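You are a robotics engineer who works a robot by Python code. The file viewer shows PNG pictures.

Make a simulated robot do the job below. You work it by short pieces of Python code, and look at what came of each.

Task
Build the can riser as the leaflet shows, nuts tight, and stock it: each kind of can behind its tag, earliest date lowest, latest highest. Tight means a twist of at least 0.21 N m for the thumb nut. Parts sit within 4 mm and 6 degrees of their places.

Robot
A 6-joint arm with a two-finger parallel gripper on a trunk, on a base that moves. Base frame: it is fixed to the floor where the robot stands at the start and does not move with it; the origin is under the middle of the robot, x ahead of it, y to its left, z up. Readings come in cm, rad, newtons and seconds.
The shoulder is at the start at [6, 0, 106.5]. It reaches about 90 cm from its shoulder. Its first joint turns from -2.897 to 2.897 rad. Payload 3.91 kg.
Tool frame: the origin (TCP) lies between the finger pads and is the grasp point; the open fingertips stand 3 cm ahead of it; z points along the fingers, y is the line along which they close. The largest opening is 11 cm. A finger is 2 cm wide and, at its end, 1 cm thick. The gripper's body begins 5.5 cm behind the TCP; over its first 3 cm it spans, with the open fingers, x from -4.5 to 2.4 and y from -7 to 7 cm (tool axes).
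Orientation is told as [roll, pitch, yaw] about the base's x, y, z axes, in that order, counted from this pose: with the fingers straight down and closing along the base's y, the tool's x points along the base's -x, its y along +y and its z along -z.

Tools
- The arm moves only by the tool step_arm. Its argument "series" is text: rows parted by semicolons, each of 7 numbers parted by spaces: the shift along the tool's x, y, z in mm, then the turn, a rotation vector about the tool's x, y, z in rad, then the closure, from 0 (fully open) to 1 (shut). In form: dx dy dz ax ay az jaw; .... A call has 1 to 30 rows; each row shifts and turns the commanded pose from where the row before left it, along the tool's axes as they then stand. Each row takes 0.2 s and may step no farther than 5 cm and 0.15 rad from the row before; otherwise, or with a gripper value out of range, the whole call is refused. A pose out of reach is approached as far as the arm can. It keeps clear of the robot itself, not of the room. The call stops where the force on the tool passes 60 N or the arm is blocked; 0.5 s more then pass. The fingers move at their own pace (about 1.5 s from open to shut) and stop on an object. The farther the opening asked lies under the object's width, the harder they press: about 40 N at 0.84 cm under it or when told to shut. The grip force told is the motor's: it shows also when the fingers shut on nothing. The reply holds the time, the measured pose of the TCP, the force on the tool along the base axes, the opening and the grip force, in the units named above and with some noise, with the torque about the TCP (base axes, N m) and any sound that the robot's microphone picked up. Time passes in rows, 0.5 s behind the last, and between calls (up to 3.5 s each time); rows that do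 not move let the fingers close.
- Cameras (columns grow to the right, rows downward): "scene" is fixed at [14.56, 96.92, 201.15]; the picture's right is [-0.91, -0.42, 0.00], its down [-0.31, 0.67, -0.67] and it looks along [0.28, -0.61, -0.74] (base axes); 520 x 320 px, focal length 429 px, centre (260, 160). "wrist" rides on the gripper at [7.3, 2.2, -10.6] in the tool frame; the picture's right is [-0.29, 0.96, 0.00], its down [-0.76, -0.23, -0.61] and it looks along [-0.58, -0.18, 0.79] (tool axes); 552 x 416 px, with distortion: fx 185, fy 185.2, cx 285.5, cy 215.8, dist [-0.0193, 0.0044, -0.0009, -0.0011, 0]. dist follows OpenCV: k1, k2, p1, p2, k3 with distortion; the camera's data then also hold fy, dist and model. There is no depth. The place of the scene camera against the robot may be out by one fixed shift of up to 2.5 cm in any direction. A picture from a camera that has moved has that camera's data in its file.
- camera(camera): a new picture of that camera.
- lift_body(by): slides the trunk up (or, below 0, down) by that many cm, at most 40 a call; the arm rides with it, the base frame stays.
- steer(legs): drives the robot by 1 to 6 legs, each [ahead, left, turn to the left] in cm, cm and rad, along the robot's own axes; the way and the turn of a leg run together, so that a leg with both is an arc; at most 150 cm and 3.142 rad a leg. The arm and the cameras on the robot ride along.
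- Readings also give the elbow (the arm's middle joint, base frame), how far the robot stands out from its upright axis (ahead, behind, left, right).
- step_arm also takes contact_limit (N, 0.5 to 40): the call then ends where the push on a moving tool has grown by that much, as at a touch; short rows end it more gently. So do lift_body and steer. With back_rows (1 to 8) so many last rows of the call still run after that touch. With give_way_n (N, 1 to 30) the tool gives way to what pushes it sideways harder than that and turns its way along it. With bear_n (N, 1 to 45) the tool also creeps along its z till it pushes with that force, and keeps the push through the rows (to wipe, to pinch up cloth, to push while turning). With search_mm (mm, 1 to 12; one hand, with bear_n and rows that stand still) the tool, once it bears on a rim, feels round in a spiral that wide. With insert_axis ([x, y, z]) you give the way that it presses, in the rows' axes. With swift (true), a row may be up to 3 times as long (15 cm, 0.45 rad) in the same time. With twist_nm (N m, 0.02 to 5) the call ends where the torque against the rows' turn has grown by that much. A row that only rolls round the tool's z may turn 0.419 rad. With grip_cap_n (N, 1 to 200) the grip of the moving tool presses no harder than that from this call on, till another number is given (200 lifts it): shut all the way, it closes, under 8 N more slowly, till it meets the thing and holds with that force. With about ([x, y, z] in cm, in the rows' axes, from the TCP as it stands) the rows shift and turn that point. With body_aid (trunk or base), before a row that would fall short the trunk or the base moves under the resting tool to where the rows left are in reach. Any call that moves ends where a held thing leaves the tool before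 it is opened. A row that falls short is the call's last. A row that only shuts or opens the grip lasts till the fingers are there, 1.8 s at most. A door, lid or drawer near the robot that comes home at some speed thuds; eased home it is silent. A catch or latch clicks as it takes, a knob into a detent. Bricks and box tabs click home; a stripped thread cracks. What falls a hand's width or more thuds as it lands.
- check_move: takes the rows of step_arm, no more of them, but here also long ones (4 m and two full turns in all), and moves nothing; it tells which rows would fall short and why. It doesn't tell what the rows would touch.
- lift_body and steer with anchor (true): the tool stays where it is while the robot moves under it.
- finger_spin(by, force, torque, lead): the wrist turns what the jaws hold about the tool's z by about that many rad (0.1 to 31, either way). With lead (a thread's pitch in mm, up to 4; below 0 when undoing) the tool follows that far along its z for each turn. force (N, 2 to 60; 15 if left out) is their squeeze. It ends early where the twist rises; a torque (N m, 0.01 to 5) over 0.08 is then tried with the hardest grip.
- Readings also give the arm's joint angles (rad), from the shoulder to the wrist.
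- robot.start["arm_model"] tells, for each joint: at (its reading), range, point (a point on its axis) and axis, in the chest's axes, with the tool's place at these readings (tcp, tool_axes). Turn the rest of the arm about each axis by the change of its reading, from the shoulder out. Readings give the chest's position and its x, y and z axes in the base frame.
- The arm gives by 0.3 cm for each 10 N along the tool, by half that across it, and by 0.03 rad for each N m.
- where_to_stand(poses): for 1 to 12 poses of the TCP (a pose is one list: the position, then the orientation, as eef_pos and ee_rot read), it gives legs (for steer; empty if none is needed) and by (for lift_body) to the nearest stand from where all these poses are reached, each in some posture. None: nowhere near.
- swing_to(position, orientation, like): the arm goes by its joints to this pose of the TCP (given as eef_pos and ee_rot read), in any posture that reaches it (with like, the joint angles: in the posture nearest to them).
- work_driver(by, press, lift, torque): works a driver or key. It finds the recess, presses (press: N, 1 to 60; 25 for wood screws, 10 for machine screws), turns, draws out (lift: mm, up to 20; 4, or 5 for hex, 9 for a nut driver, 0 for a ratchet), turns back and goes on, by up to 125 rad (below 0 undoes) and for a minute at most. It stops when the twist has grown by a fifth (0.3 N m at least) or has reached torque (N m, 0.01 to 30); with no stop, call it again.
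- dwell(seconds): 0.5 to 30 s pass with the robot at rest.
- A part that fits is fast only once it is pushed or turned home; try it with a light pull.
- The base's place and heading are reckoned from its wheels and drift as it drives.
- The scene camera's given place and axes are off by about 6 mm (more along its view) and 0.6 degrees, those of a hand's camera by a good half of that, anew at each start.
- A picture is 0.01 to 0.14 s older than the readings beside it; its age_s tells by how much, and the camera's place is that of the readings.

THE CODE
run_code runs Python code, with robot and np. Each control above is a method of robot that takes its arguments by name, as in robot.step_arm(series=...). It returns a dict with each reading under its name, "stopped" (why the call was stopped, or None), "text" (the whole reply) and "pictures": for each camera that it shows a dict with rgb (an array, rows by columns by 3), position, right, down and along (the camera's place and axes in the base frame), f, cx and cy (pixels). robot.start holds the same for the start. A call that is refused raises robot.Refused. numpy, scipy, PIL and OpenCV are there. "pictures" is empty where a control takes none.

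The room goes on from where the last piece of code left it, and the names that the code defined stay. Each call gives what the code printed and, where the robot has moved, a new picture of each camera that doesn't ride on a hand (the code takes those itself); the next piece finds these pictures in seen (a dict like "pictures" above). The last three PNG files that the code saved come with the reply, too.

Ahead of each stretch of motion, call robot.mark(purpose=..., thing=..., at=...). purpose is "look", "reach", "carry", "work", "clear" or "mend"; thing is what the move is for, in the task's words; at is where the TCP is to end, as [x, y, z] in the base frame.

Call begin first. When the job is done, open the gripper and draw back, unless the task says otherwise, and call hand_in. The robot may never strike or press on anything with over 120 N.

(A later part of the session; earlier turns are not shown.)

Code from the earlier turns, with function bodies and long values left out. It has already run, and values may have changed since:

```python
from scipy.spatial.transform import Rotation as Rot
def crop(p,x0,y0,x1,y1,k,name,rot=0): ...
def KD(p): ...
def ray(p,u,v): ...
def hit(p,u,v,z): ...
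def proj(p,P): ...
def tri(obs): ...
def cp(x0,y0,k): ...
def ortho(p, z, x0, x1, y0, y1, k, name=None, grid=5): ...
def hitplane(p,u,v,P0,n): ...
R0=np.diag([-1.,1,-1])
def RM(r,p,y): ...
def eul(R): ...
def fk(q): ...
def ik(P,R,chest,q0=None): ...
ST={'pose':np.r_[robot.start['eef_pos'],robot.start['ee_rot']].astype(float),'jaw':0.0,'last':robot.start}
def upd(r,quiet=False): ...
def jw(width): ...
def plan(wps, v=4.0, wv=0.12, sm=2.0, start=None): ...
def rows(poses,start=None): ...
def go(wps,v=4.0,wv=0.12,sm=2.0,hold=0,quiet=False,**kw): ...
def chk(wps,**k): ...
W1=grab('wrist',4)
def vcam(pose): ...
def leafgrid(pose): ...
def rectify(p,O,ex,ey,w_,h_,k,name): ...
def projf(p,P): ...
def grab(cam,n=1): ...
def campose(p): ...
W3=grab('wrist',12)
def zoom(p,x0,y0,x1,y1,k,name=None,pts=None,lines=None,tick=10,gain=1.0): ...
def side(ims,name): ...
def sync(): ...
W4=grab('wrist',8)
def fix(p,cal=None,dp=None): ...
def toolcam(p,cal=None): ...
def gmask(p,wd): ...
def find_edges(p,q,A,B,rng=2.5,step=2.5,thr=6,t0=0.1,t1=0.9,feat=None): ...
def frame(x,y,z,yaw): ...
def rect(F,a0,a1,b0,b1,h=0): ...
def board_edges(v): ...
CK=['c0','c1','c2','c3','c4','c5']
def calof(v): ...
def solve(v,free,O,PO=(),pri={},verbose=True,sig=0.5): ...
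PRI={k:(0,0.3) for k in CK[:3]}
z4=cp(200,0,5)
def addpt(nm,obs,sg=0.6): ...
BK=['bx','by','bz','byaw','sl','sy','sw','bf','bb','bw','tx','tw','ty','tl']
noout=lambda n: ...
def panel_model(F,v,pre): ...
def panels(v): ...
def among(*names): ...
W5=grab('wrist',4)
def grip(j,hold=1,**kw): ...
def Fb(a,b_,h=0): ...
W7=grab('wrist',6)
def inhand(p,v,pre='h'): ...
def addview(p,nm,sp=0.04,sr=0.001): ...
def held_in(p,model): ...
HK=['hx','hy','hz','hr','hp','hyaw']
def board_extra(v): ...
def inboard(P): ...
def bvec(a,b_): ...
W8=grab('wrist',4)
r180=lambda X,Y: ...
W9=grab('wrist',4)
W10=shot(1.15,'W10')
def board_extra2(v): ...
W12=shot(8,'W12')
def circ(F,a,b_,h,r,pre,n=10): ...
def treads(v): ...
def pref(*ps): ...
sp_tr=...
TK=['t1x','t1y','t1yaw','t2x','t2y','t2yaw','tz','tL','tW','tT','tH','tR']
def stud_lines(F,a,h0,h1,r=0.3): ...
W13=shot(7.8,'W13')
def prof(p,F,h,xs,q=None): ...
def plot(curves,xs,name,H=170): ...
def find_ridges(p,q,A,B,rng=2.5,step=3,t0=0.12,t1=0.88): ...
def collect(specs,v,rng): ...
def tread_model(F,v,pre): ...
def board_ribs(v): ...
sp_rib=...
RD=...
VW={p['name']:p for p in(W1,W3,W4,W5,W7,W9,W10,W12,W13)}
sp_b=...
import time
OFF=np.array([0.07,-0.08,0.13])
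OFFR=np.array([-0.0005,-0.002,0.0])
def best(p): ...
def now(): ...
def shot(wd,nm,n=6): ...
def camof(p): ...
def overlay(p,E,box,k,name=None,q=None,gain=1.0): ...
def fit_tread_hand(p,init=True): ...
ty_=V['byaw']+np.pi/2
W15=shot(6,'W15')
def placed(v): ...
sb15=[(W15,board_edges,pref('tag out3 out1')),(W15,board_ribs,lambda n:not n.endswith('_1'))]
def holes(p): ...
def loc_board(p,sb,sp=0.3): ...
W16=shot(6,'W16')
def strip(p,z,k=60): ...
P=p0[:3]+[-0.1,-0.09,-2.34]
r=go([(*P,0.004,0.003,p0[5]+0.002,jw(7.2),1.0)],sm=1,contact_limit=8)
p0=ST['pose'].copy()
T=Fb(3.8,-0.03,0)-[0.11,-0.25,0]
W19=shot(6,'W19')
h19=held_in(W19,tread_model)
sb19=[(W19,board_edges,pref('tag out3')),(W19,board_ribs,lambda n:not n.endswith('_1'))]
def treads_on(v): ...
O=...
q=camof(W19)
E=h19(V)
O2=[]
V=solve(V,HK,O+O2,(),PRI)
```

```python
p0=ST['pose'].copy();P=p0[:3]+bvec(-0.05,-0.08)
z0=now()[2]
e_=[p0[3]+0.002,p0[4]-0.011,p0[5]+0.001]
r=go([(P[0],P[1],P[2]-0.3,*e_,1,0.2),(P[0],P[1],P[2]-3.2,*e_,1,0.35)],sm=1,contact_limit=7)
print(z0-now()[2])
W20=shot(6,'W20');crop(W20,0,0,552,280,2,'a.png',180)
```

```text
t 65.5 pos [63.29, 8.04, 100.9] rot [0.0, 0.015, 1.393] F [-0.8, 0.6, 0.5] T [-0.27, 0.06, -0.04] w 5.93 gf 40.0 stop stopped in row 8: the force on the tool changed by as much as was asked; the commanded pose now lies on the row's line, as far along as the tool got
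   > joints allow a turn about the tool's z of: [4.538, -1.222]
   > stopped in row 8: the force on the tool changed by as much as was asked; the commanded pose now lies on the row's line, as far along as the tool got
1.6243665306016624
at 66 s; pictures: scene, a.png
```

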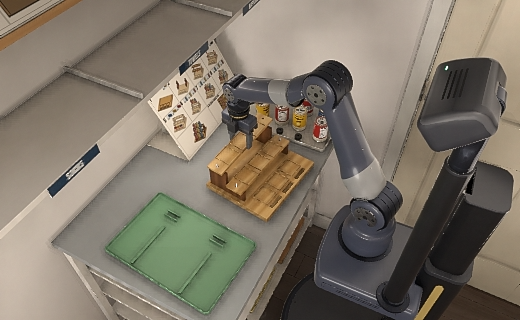

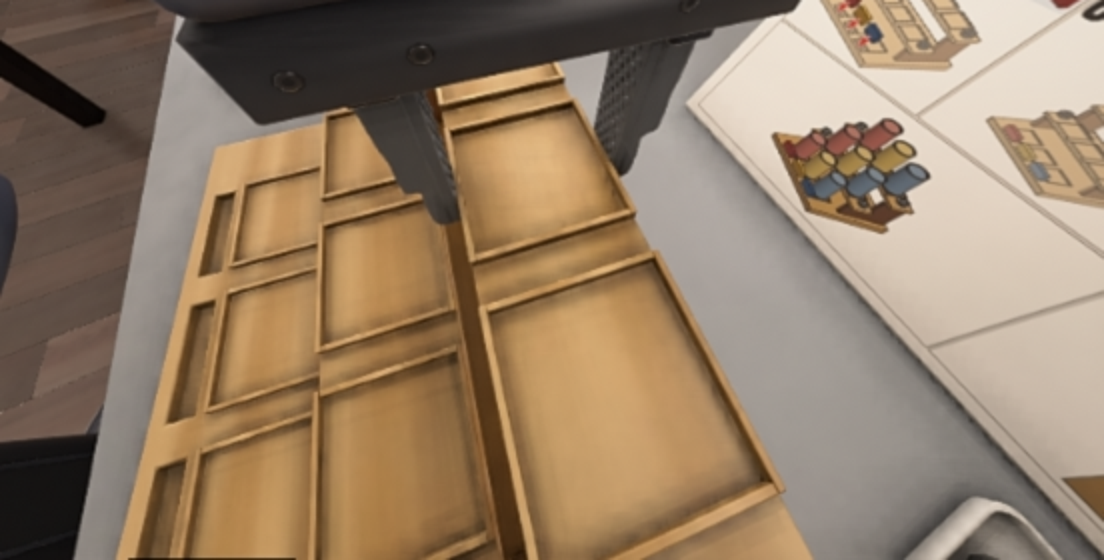

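```python
for k in('_x','_y','_z'):V['W20'+k]=V['W19'+k]
loc_board(W20,sb19)
h20=held_in(W20,tread_model);Hs={k:V[k] for k in HK}
PRI.update(hp=(0,0.2),hx=(0,.3),hr=(-0.005,.01),hyaw=(0.003,.004))
V.update(hp=0.06,hx=-0.1)
for rng in(4,2.5,1.5):
    O=collect([(W20,h20,pref('hrc-1 hrc0 hrc1M'))],V,rng);q=camof(W20);E=h20(V)
    for nm,ft in(('hrs-1M',(1,0,-1)),('hrs0M',(1,0,-1)),('hsideNM',(1,0,-1)),('hrs-1P',None)):
        s=find_edges(W20,q,*E[nm],rng,feat=ft)
        if len(s):O.append((W20,h20,nm,s))
    V=solve(V,HK,O,(),PRI,verbose=rng<2)
print(holes(W20))
overlay(W20,h20(V),(140,0,360,250),5,'a.png')
S1=grab('scene',8);zoom(S1,200,105,300,200,10,'b.png')
```

```text
W20_x=0.1566(0.06)  W20_y=-0.234(0.055)  W20_z=0.03553(0.08)  W20_a=0.002079(0.0026)  W20_b=0.001381(0.0031)  W20_c=-0.0005402(0.0018)
rms 0.26105318308147973 291
hx=0.008904(0.0067)  hy=-0.006959(0.015)  hz=-2.526(0.018)  hr=-0.009866(0.008)  hp=0.05307(0.0035)  hyaw=0.004361(0.0019)
rms 0.1471196309370405 163
(array([  3.763, -12.956,  10.502]), array([ 3.783, 12.58 ,  8.781]))
at 66 s; pictures: a.png, b.png
```

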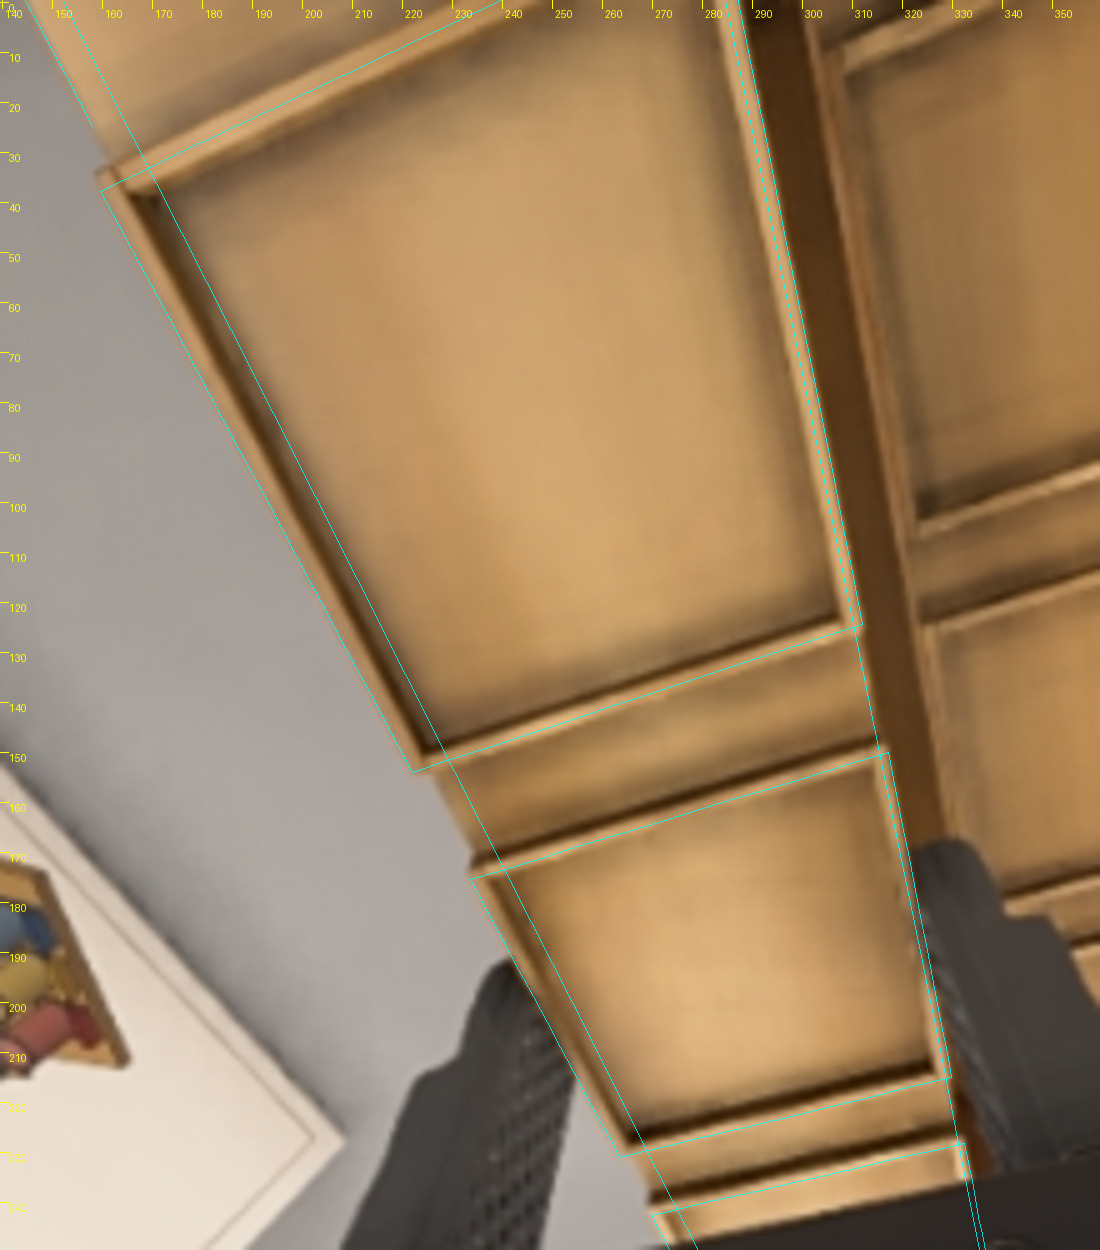

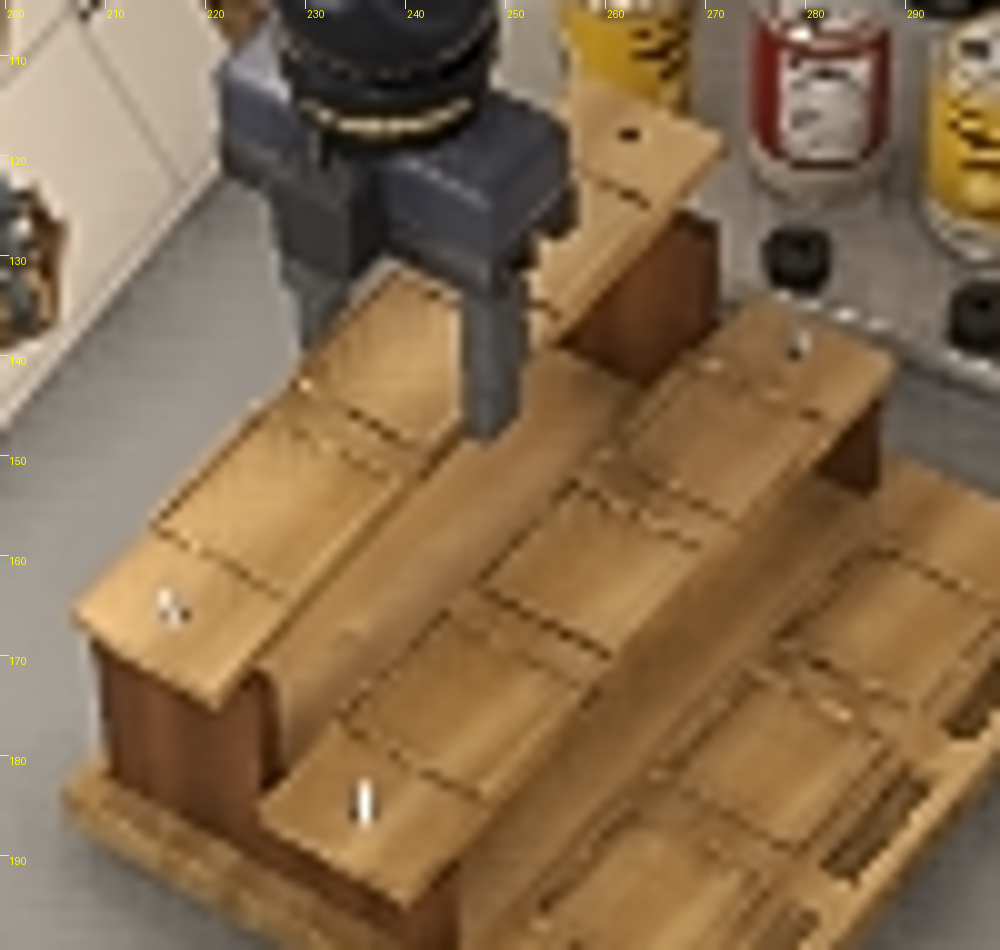

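```python
def truepose(p):
    dp=np.array([V[k] for k in p['ks']]);P,E_=p['tcp']
    return P+dp[:3],Rot.from_rotvec(dp[3:]).as_matrix()@RM(*E_)
def tcp_for(center,yaw,pitch=0,roll=0):
    Rl=Rot.from_euler('xyz',[V['hr'],V['hp'],V['hyaw']]).as_matrix()
    Ro=Rot.from_euler('xyz',[roll,pitch,yaw]).as_matrix();R=Ro@Rl.T
    return np.array(center)-R@np.array([V['hx'],V['hy'],V['hz']]),R@R0
def rel_target(p,Pt,Rt,base):
    Pn,Rn=truepose(p);R=Rt@Rn.T@RM(*base[3:6]);E_=eul(R);E_[2]+=2*np.pi*np.round((base[5]-E_[2])/(2*np.pi))
    return np.r_[base[:3]+Pt-Pn,E_]
sync();p0=ST['pose'].copy()
robot.mark(purpose='mend',thing='second tread onto the right stud',at=list(p0[:3]+[0,0,-0.9]))
r=go([(*(p0[:3]+bvec(0.06,0.2)),*p0[3:],1,0.1)],sm=1,hold=1,contact_limit=10)
W21=shot(6,'W21')
for k in('_x','_y','_z'):V['W21'+k]=V['W20'+k]
def refit_tread(p,rs=(3,1.5)):
    loc_board(p,sb19);h=held_in(p,tread_model)
    for rng in rs:
        O=collect([(p,h,pref('hrc-1 hrc0 hrc1M'))],V,rng);q=camof(p);E=h(V)
        for nm,ft in(('hrs-1M',(1,0,-1)),('hrs0M',(1,0,-1)),('hsideNM',(1,0,-1)),('hrs-1P',None)):
            s=find_edges(p,q,*E[nm],rng,feat=ft)
            if len(s):O.append((p,h,nm,s))
        V.update(solve(V,HK,O,(),PRI,verbose=rng<2))
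    print(holes(p))
refit_tread(W21)
```

```text
t 66.8 pos [63.5, 8.28, 100.77] rot [0.003, 0.006, 1.394] F [0.2, -0.2, -1.6] T [0.0, -0.06, 0.03] w 5.93 gf 40.0 stop None
   > joints allow a turn about the tool's z of: [4.538, -1.222]
W21_x=0.0712(0.058)  W21_y=-0.2471(0.053)  W21_z=-0.006354(0.078)  W21_a=0.00153(0.0024)  W21_b=0.001041(0.0029)  W21_c=-0.000277(0.0018)
rms 0.23878964869838737 281
hx=0.009519(0.0067)  hy=-0.00686(0.015)  hz=-2.527(0.018)  hr=-0.009912(0.008)  hp=0.05308(0.0034)  hyaw=0.004378(0.0019)
rms 0.1373295146105112 163
(array([  3.852, -12.669,  10.281]), array([ 3.826, 12.882,  8.781]))
at 67 s; pictures: scene
```

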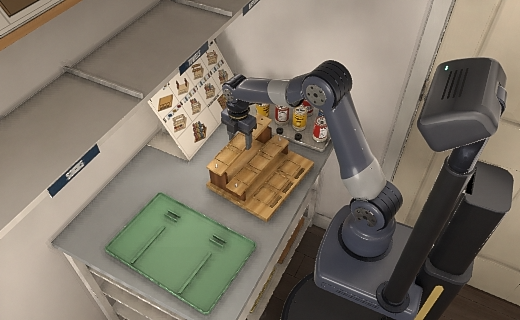

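```python
Pt,Rt=tcp_for(Fb(3.83,0.04,9.62),V['byaw']+np.pi/2)
p0=ST['pose'].copy();t1=rel_target(W21,Pt,Rt,p0);print(p0,t1)
t2=t1.copy();t2[2]-=0.35
r=go([(*t1,1,0.2),(*t2,1,0.2)],wv=0.015,sm=1,contact_limit=8)
W22=shot(6,'W22')
for k in('_x','_y','_z'):V['W22'+k]=V['W21'+k]
refit_tread(W22)
```

```text
[ 63.319   8.25  100.734   0.002   0.016   1.392] [63.283  7.988 99.969  0.008 -0.043  1.39 ]
t 68.5 pos [63.5, 8.06, 99.85] rot [0.007, -0.057, 1.398] F [-1.8, -0.8, 1.4] T [-0.02, -0.05, 0.01] w 5.93 gf 39.4 stop None
   > joints allow a turn about the tool's z of: [4.712, -1.222]
W22_x=0.1951(0.057)  W22_y=-0.2165(0.05)  W22_z=-0.06487(0.074)  W22_a=0.000613(0.0022)  W22_b=0.001243(0.003)  W22_c=-0.001354(0.0019)
rms 0.2933409494978953 271
hx=0.01302(0.0067)  hy=-0.006754(0.015)  hz=-2.53(0.018)  hr=-0.01058(0.0082)  hp=0.05295(0.0034)  hyaw=0.004198(0.0019)
rms 0.13939810864908922 164
(array([  3.957, -12.652,   8.48 ]), array([ 3.843, 12.942,  8.597]))
at 68 s; pictures: scene
```

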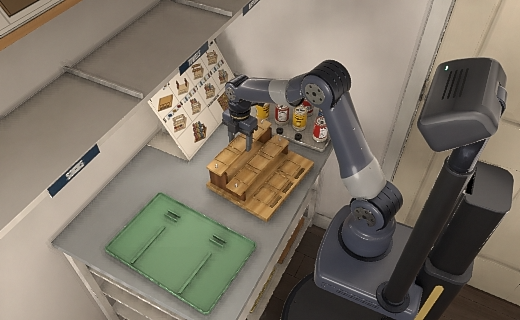

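```python
W8['tcp']=campose(W8);W8['name']='W8';W8['mask']=gmask(W8,1.15)
side([zoom(W7,130,95,240,215,7,gain=1.8),zoom(W3,90,110,180,200,8,gain=1.8)],'a.png')
side([zoom(W15,0,0,50,30,16),zoom(W10,0,100,40,140,14),zoom(W4,0,190,90,260,6,gain=1.8)],'b.png')
ortho(camof(W3),87.3,38,84,-40,-8,28,'c.png',grid=2)
```

```text
at 68 s; pictures: a.png, b.png, c.png
```

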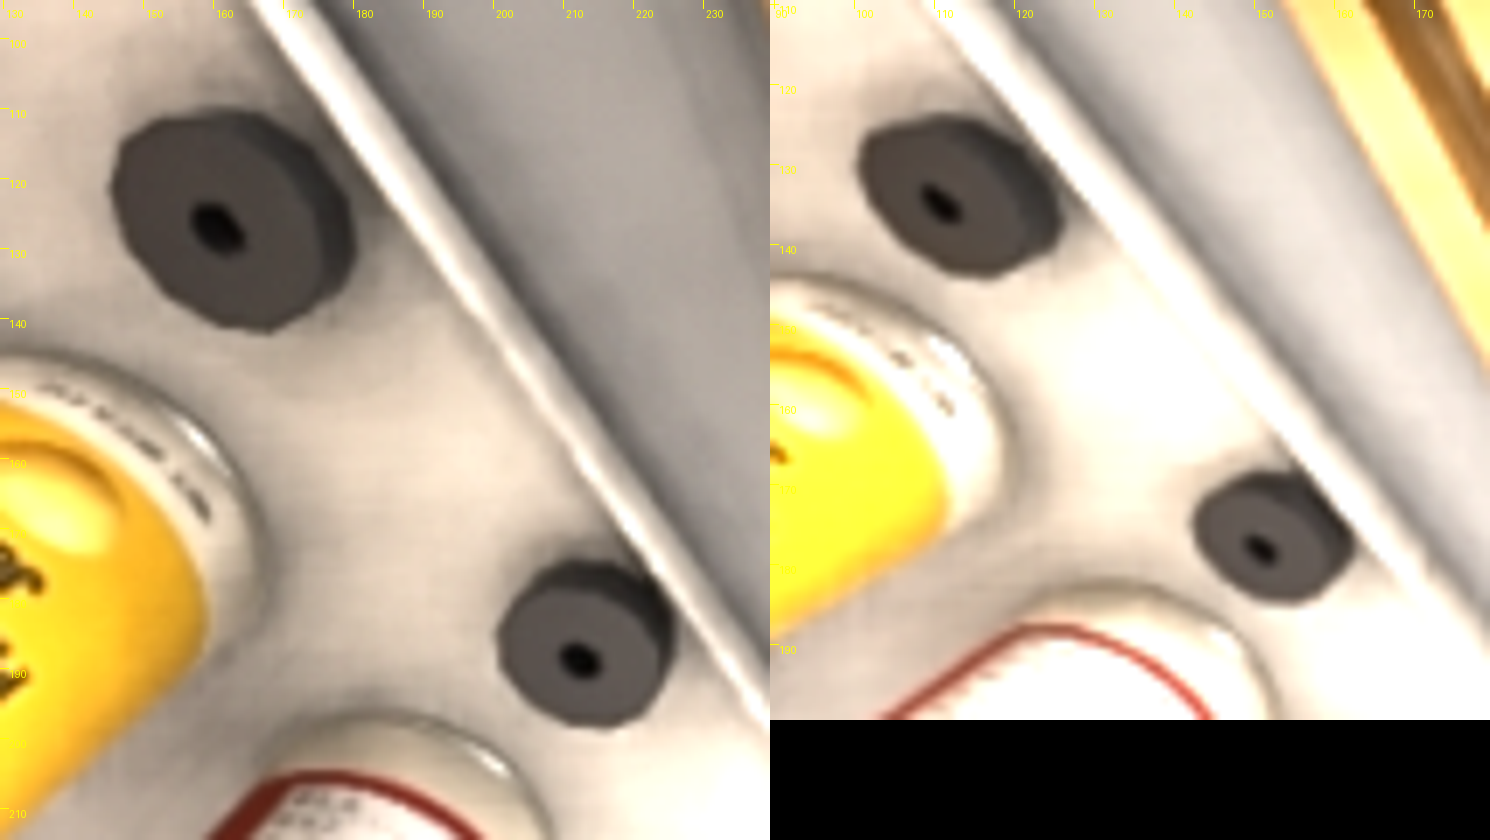

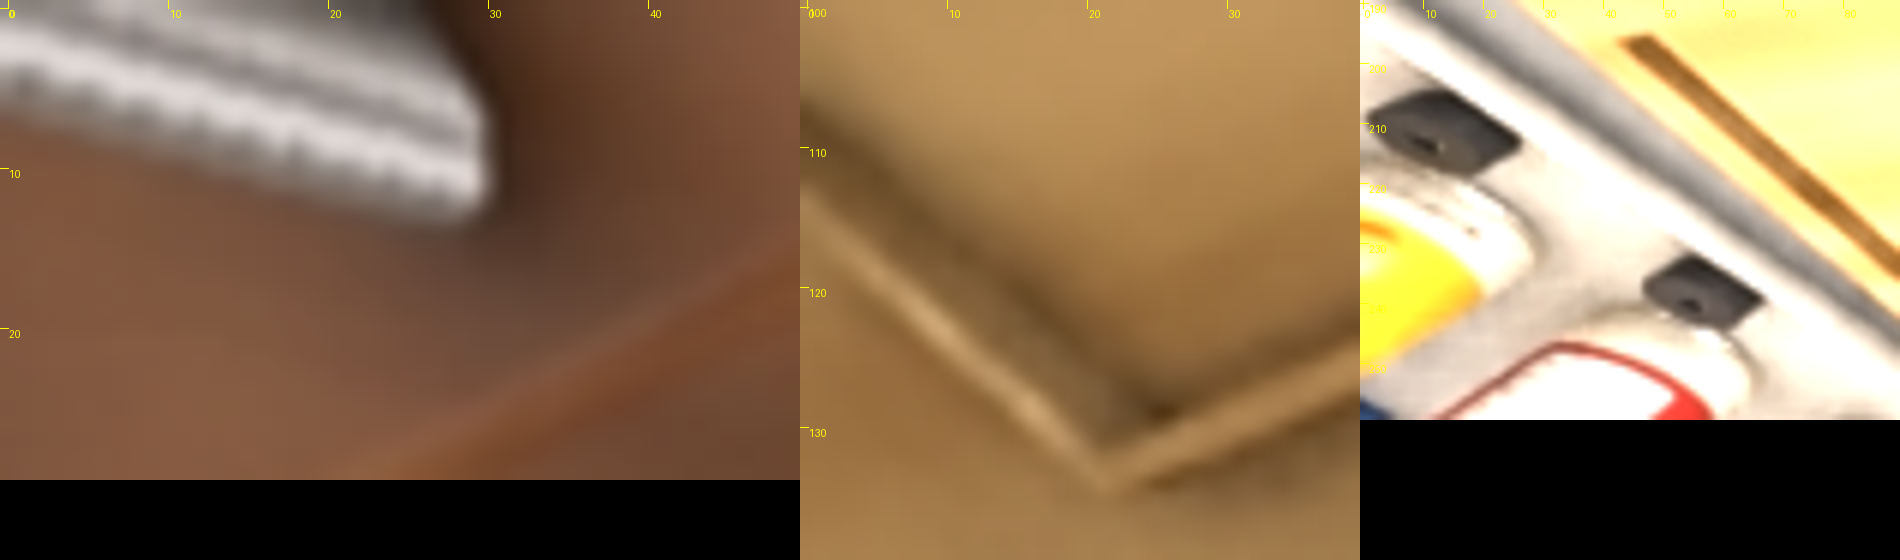

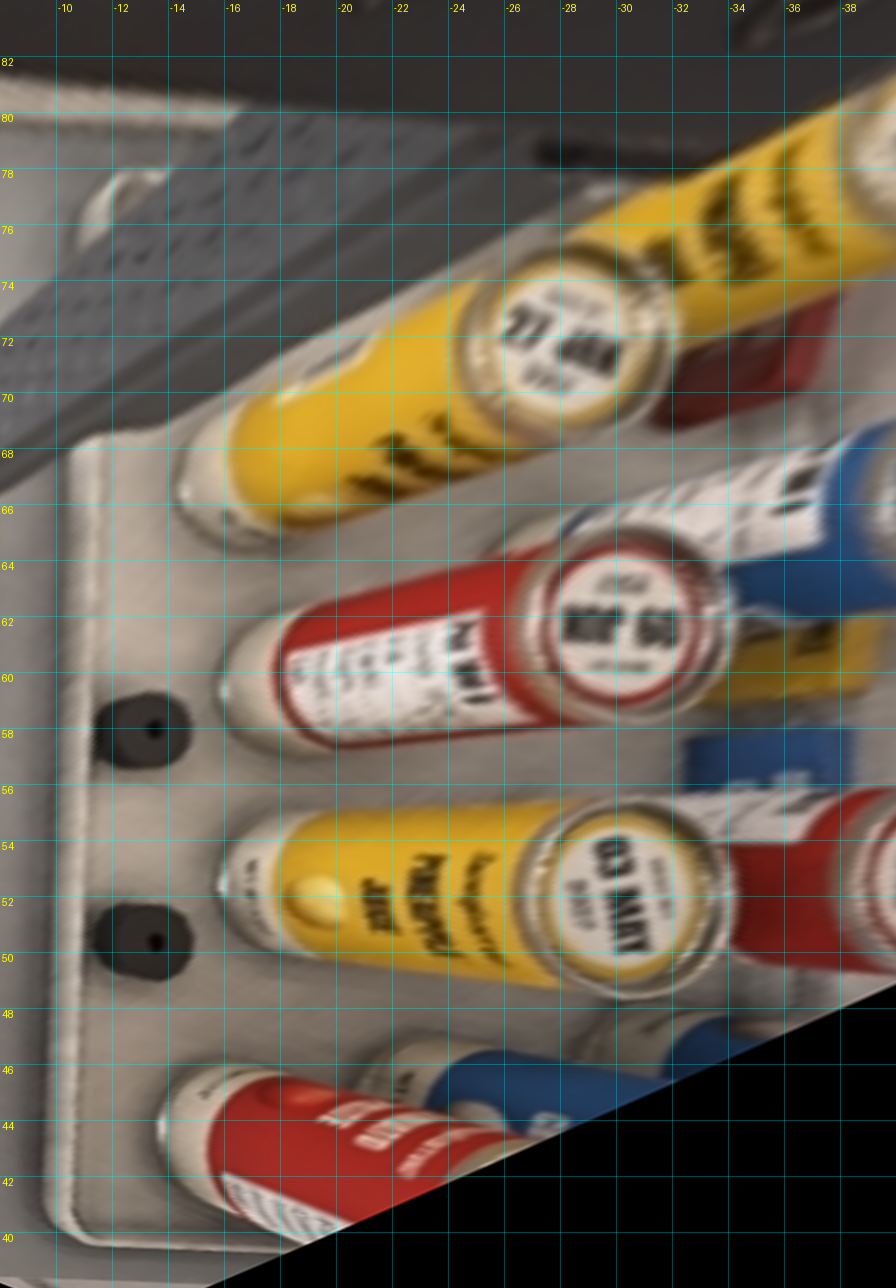

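```python
robot.mark(purpose='clear',thing='second tread',at=[62,8,105])
grip(jw(7.4),1)
sync();p0=ST['pose'].copy()
go([(p0[0],p0[1],103,0,p0[4]*0.5,p0[5],jw(7.4),2.5),(60,7.5,105.5,0,0,1.45,jw(7.4))],v=3)
W23=shot(7.4,'W23')
robot.mark(purpose='reach',thing='thumb nut (drive to the stand for nuts, tags and cans)',at=[60,-12.9,105.5])
r=upd(robot.steer(legs=[[0,-20.4,0]]));print(r['robot x, y, heading'],r['chest position'])
sync();print(ST['pose'])
W24=shot(7.4,'W24');crop(W24,0,0,552,280,3,'a.png',180);crop(W23,0,0,552,280,3,'b.png',180)
```

```text
t 69.0 pos [63.41, 8.09, 99.79] rot [0.007, -0.057, 1.398] F [-0.1, -0.2, 0.0] T [-0.01, 0.01, 0.02] w 7.45 gf 0.1 stop None
   > mean force: [-0.23, 0.06, 0.25]
   > joints allow a turn about the tool's z of: [4.712, -1.222]
t 70.4 pos [59.87, 7.37, 105.7] rot [0.0, -0.003, 1.445] F [0.0, 1.3, -0.6] T [0.03, 0.01, 0.0] w 7.45 gf 0.0 stop None
   > joints allow a turn about the tool's z of: [4.712, -1.222]
t 72.2 pos [59.95, -13.71, 105.67] rot [0.001, -0.003, 1.443] F [-0.5, -0.7, 1.0] T [0.01, -0.04, 0.01] w 7.45 gf 0.1 stop None
[9.08, -0.2, -0.0] [9.21, -0.59, 106.44]
[ 59.931 -13.664 105.498   0.     -0.      1.442]
at 72 s; pictures: scene, a.png, b.png
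```

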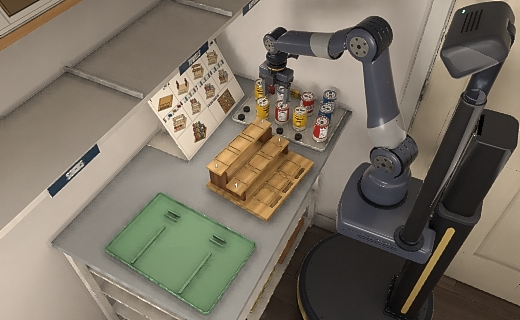

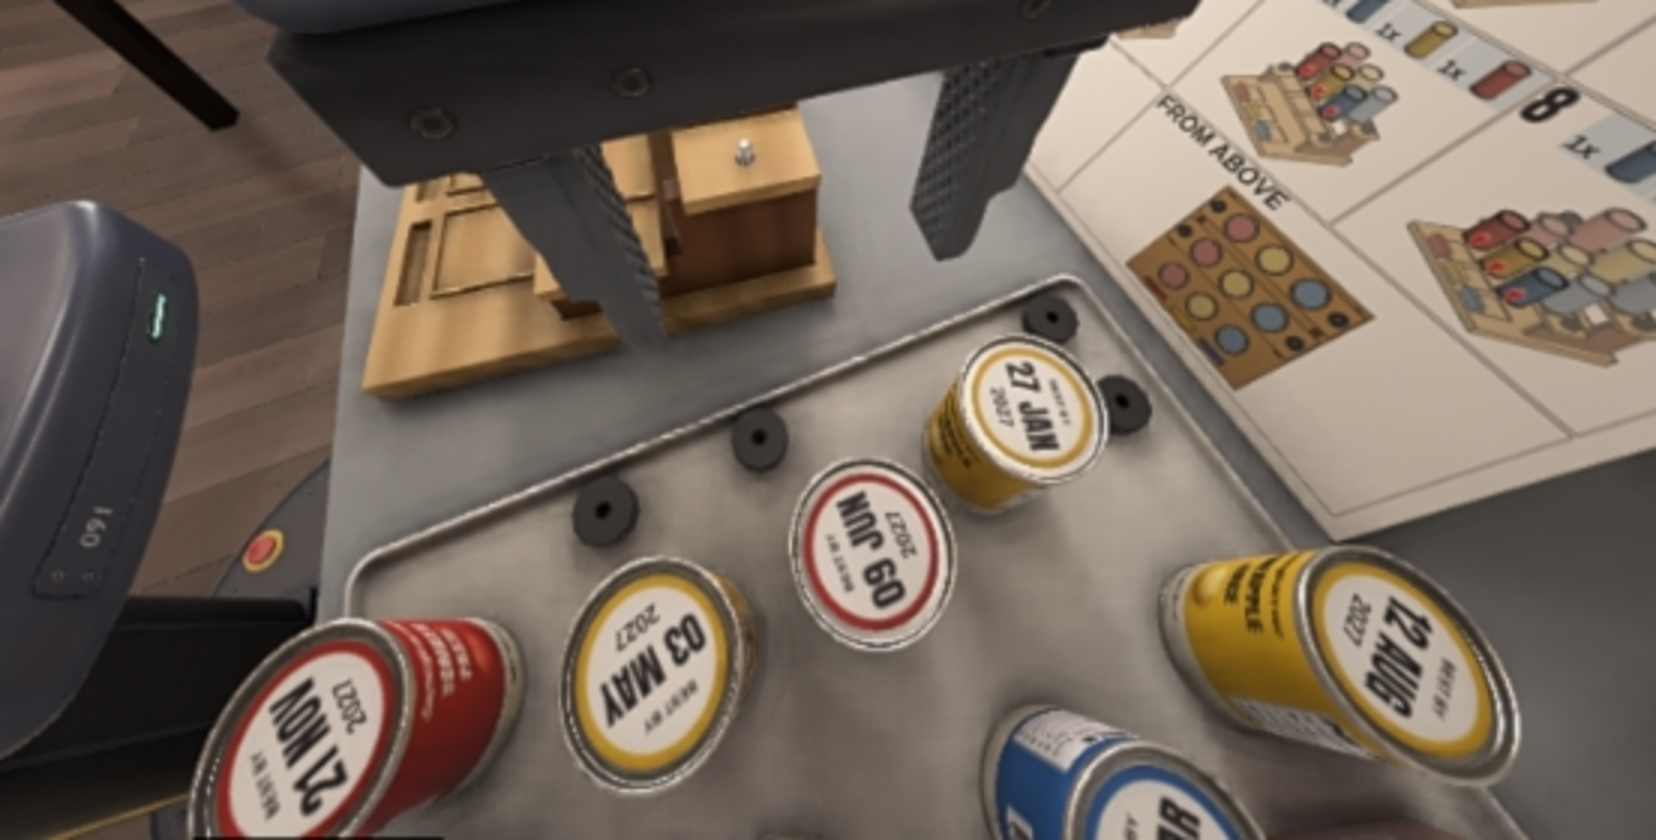

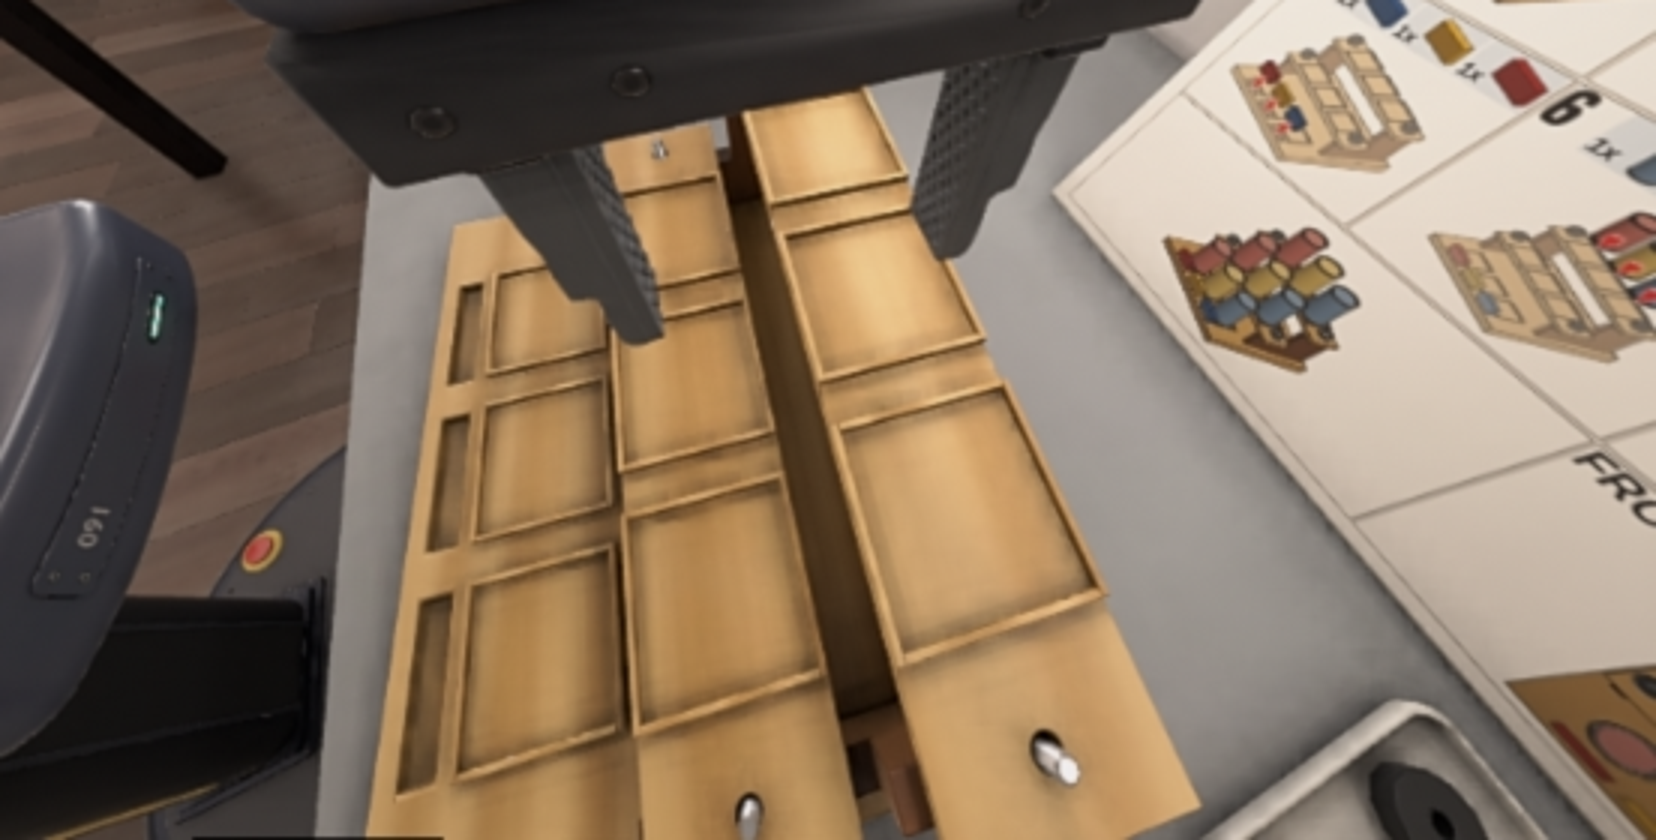

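```python
for n_,p in VW.items():
    P,E_=campose(p);m=np.r_[RD[n_][0],RD[n_][1]]
    dr=Rot.from_matrix(RM(*m[3:6])@RM(*E_).T).as_rotvec()
    p['tcp']=(P+0.5*(m[:3]-OFF-P),eul(Rot.from_rotvec(0.3*(dr-OFFR)).as_matrix()@RM(*E_)))
    d_=p['tcp'][0]-P
    for i,k in enumerate(('_x','_y','_z')):V[n_+k]-=d_[i]
for k in('_x','_y','_z'):V['W23'+k]=V['W16'+k]
loc_board(W23,sb19)
views=[W1,W3,W4,W5,W7,W9,W10,W12,W13,W15,W16,W19,W22,W23]
ALL=[p['name']+k for p in views for k in('_x','_y','_z','_a','_b','_c')]
for k in ALL:PRI[k]=(0,0.06 if k[-1] in 'xyz' else 0.0012)
V['fy']=0.05;PRI['fy']=(0.0,0.1);PRI['fz']=(3.0,0.1)
def fo(sx,y): return lambda u:np.array([sx*u['fx'],y+np.sign(y)*u['fy'],u['fz']])
FO=[(None,fo(1,-5.51),(219.5,198.3),1),(None,fo(-1,-5.51),(230.4,214.5),1),(None,fo(1,5.51),(353.8,160.4),1),(None,fo(-1,5.51),(355.2,182.6),1),
    (None,fo(1,-2.985),z4(237,953),1),(None,fo(-1,-2.985),z4(284,1047),1),(None,fo(1,2.985),z4(606,848),1)]
sp_y=[(p,fn,fl) for p in(W15,W16) for _,fn,fl in sb15]+[(p,fn,fl) for p in(W19,W22,W23) for _,fn,fl in sb19]
t_=time.time()
O=collect(sp_b,V,1.5)+collect(sp_tr,V,1.2)+collect(sp_rib,V,2)+collect(sp_y,V,1.5)
GK2=BK+TK+['rH','rC','qx']+CK+['fx','fz','fy']
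Vn=solve(V,GK2+ALL,O,FO,PRI,verbose=False);print(time.time()-t_)
print({k:round(float(Vn[k]),4) for k in GK2})
for p in views:
    n_=p['name'];print(n_,np.array([Vn[n_+k] for k in('_x','_y','_z')]).round(2),(1000*np.array([Vn[n_+k] for k in('_a','_b','_c')])).round(1))
print([np.round(r_,1) for r_ in Vn['_parts'][len(O):]])
```

```text
W23_x=0.1821(0.064)  W23_y=-0.2454(0.062)  W23_z=-0.06783(0.066)  W23_a=0.001214(0.0027)  W23_b=0.001054(0.0031)  W23_c=-0.001364(0.0017)
rms 0.2509704604678098 287
111.01185536384583
{'bx': 59.5222, 'by': 8.6498, 'bz': 87.9941, 'byaw': -0.1738, 'sl': 7.1592, 'sy': 12.8002, 'sw': 0.6348, 'bf': -17.1471, 'bb': 7.9845, 'bw': 14.7834, 'tx': -15.6721, 'tw': 0.6682, 'ty': 7.3987, 'tl': 2.872, 't1x': 62.5042, 't1y': 45.747, 't1yaw': -0.1237, 't2x': 66.0621, 't2y': 54.6112, 't2yaw': -0.1145, 'tz': 87.917, 'tL': 14.4861, 'tW': 2.9944, 'tT': 0.8511, 'tH': 12.7855, 'tR': 0.3894, 'rH': 0.5861, 'rC': 2.8881, 'qx': -11.2838, 'c0': 0.0482, 'c1': -0.0929, 'c2': 0.0382, 'c3': -0.0043, 'c4': 0.0053, 'c5': -0.0011, 'fx': 0.9834, 'fz': 3.0026, 'fy': 0.1085}
W1 [0.   0.01 0.03] [ 0.2 -0.4  0.2]
W3 [0.02 0.01 0.01] [ 0.3 -0.4  0.8]
W4 [0.07 0.02 0.01] [-0.6  0.1  1.2]
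W5 [0.01 0.04 0.03] [ 0.1 -0.4  0.7]
W7 [-0.05 -0.01 -0.03] [-0.2  0.1  0.1]
W9 [ 0.01 -0.    0.07] [ 0.1  0.7 -1.2]
W10 [-0.03 -0.03  0.08] [-0.7  0.8  1.7]
W12 [-0.03 -0.03 -0.04] [-0.2  0.5 -1. ]
W13 [-0.06 -0.02  0.  ] [0.5 0.3 0. ]
W15 [-0.05  0.01 -0.09] [ 0.7  0.5 -0.1]
W16 [-0.   -0.01 -0.01] [ 0.2  0.4 -0.4]
W19 [ 0.   -0.05  0.  ] [-0.2  0.2 -0.3]
W22 [ 0.06  0.04 -0.03] [ 0.  -0.3 -0.8]
W23 [ 0.04  0.01 -0.03] [ 0.1 -0.2 -0.4]
[array([ 0.5, -0.8]), array([0.2, 0.5]), array([0. , 0.1]), array([0.4, 0.5]), array([ 0.3, -0.2]), array([-0.1, -0.4]), array([0.1, 0.5])]
at 72 s; pictures: none, as the robot has not moved
```

```python
V=Vn;CAL=calof(V)
# treads on the riser and studs, from W23
for rng in(3,1.5):
    O=collect([(W23,treads_on,pref('arc ars-1 ars0 brc brs-1 brs0 bsideN')),(W19,treads_on,pref('arc ars-1 ars0'))],V,rng);V=solve(V,['az','rise','adx','ady','adyaw','bdx','bdy','bdyaw'],O,(),PRI,verbose=rng<2)
za=cp(130,95,7);zb=cp(90,110,8)
NB,e1=tri([(camof(W7),*za(217,228)),(camof(W3),*zb(171,204))]);NA,e2=tri([(camof(W7),*za(579,661)),(camof(W3),*zb(490,550))]);print(NB,e1,NA,e2)
E=board_edges(V);E.update(board_ribs(V));E.update({k:x for k,x in treads_on(V).items() if k[0]=='b'})
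def nutm(F,pre,r=1.35,h=1.2):
    E=circ(F,0,0,0,0.28,pre+'h',8);E.update(circ(F,0,0,0,r,pre+'t',12));E.update(circ(F,0,0,-h,r,pre+'b',12));return E
E.update(nutm(frame(*NA,0),'A'));E.update(nutm(frame(*NB,0),'B'))
overlay(W24,E,(250,70,450,250),6,'a.png',gain=1.4)
E=nutm(frame(*NA,0),'A');E.update(nutm(frame(*NB,0),'B'))
side([overlay(W7,E,(130,95,240,215),7,gain=1.8),overlay(W3,E,(90,110,180,200),8,gain=1.8)],'b.png')
```

```text
az=4.827(0.03)  rise=4.634(0.045)  adx=0.2252(0.017)  ady=0.09129(0.0083)  adyaw=-0.000457(0.0027)  bdx=-0.09857(0.024)  bdy=0.1022(0.012)  bdyaw=0.01278(0.0023)
rms 0.6002897383097676 491
[ 50.171 -13.282  87.792] [array([0.1, 0.2]), array([-0.1, -0.1])] [ 57.742 -13.303  87.757] [array([-0. ,  0.1]), array([-0., -0.])]
at 72 s; pictures: a.png, b.png
```

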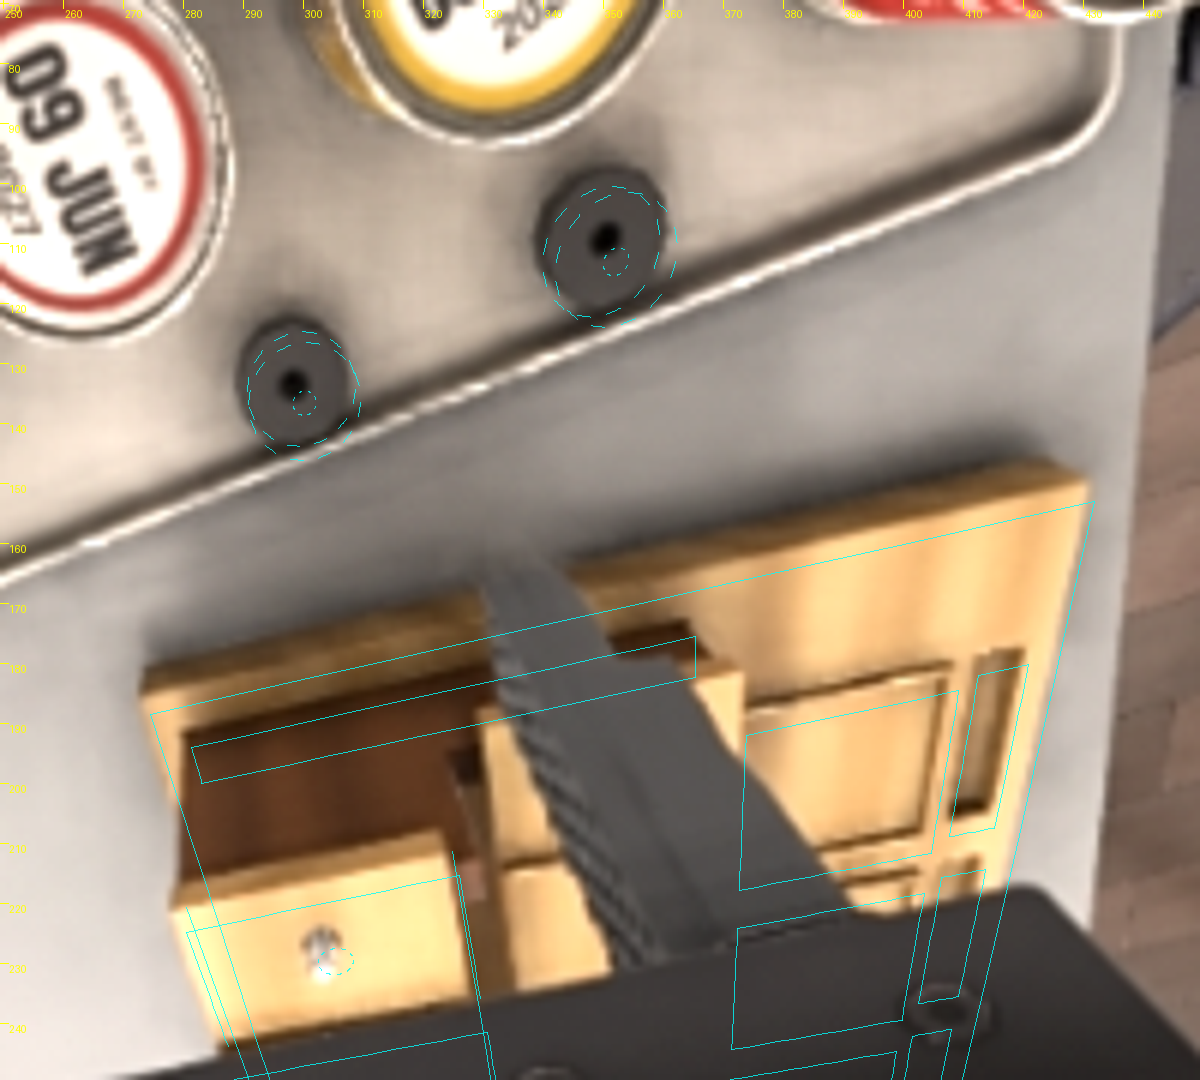

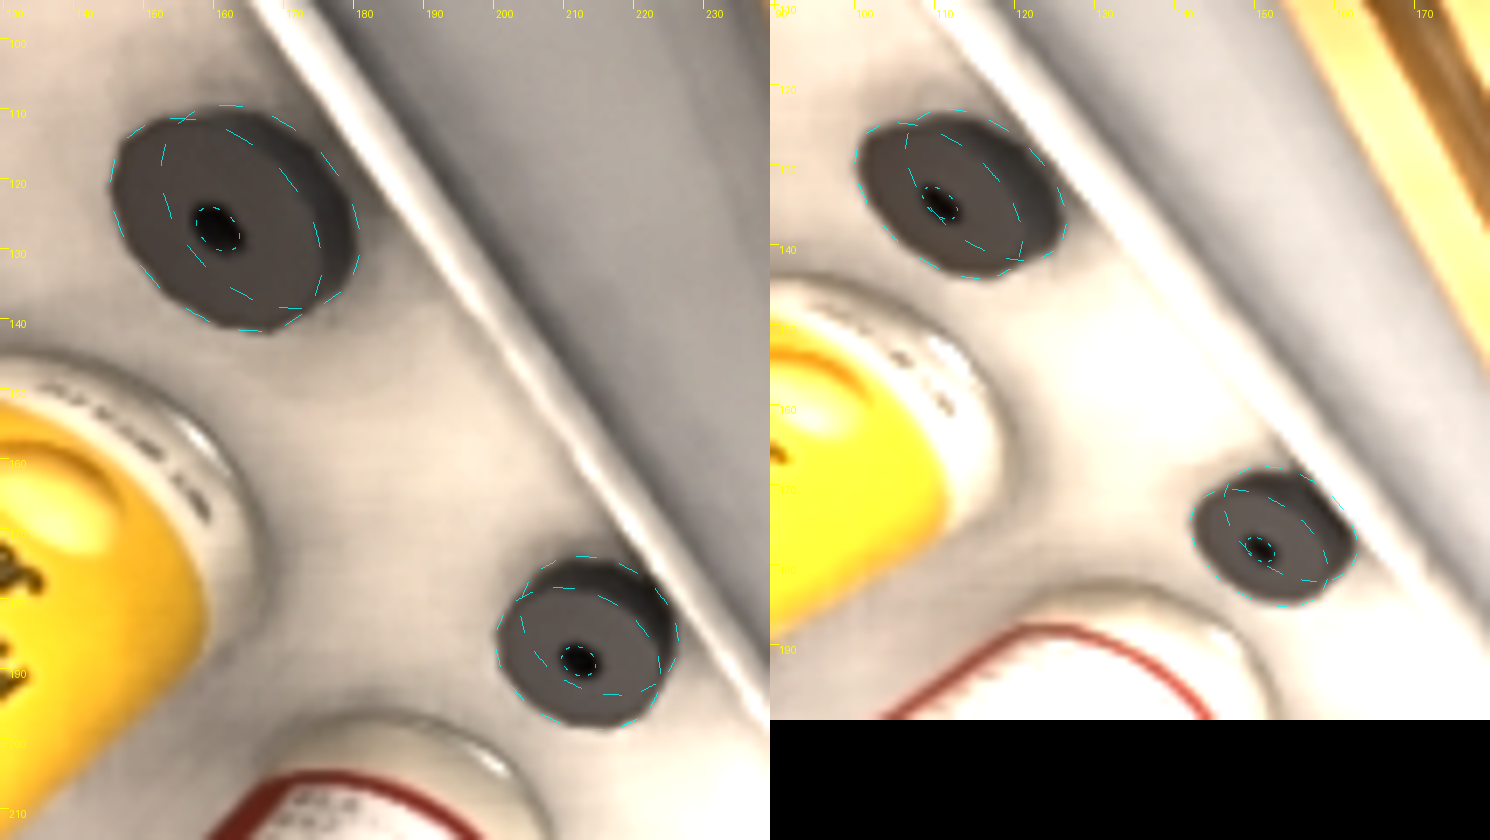

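```python
V.update(az=4.85,rise=4.5,adx=0.03,ady=0.05,adyaw=0,bdx=0.05,bdy=0.08,bdyaw=0)
def tr_edges(p,fn,pre,rng,names):
    O=collect([(p,fn,pref(pre+'rc'))],V,rng);q=camof(p);E=fn(V)
    for nm,ft in names:
        s=find_edges(p,q,*E[pre+nm],min(rng,1.5),feat=ft)
        if len(s):O.append((p,fn,pre+nm,s))
    return O
GR=(1,0,-1)
for rng in(2.5,1.5):
    O=tr_edges(W23,treads_on,'b',rng,[('rs-1M',GR),('rs0M',GR),('rs1M',GR),('sideNM',GR),('rs0P',None),('rs1P',None)])+tr_edges(W23,treads_on,'a',rng,[('rs-1P',None),('rs0P',None),('sideNP',None),('sideNM',None)])
    V=solve(V,['az','rise','adx','ady','adyaw','bdx','bdy','bdyaw'],O,(),PRI,verbose=rng<2)
E=treads_on(V)
for a_,n_,h_ in((-3.8,'a',V['az']),(3.8,'b',V['az']+V['rise'])):
    for s in(1,-1):E.update(circ(frame(*Fb(a_,s*12.8,h_),0),0,0,1.2,0.27,'st%s%d'%(n_,s)))
overlay(W23,E,(140,0,360,250),5,'a.png')
# drift
V['W24_x']=-0.15;V['W24_y']=0.55
for k in W24['ks']:PRI[k]=(0,{'x':1,'y':1,'z':0.06,'a':.0012,'b':.0012,'c':.01}[k[-1]])
PRI['W24_x']=(-0.15,1);PRI['W24_y']=(0.55,1)
z24=cp(250,70,6)
PO24=[(W24,lambda u:NA,z24(293,383),.3),(W24,lambda u:NB,z24(605,238),.3)]
def b24(v):
    F=frame(v['bx'],v['by'],v['bz'],v['byaw']);return {'r':(F(-17,-v['bw']),F(7.9,-v['bw'])),'f':(F(v['bf'],-14),F(v['bf'],-2))}
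for rng in(2.5,1.5):
    O=collect([(W24,b24,None),(W24,board_edges,pref('tag-1')),(W24,board_ribs,among('rc-1_0 rc-1_2 rc-1_3')),(W24,treads_on,among('bendN'))],V,rng);V=solve(V,W24['ks'],O,PO24,PRI,verbose=rng<2)
E=board_edges(V);E.update(board_ribs(V));E.update({k:x for k,x in treads_on(V).items() if k[0]=='b'});E.update(nutm(frame(*NA,0),'A'));E.update(nutm(frame(*NB,0),'B'))
overlay(W24,E,(250,70,450,250),5,'b.png',gain=1.2)
ortho(camof(W24),95.0,38,80,-36,-8,30,'c.png',grid=2)
```

```text
az=4.978(0.048)  rise=4.548(0.059)  adx=0.09321(0.031)  ady=0.05897(0.014)  adyaw=0.000801(0.0027)  bdx=0.03301(0.018)  bdy=0.092(0.012)  bdyaw=0.006102(0.0016)
rms 0.22694175408729275 311
W24_x=-0.07366(0.039)  W24_y=0.5825(0.059)  W24_z=0.09507(0.069)  W24_a=-0.0003608(0.0012)  W24_b=-0.0001449(0.0012)  W24_c=-0.002227(0.0023)
rms 0.4447245186071534 115
at 72 s; pictures: a.png, b.png, c.png
```

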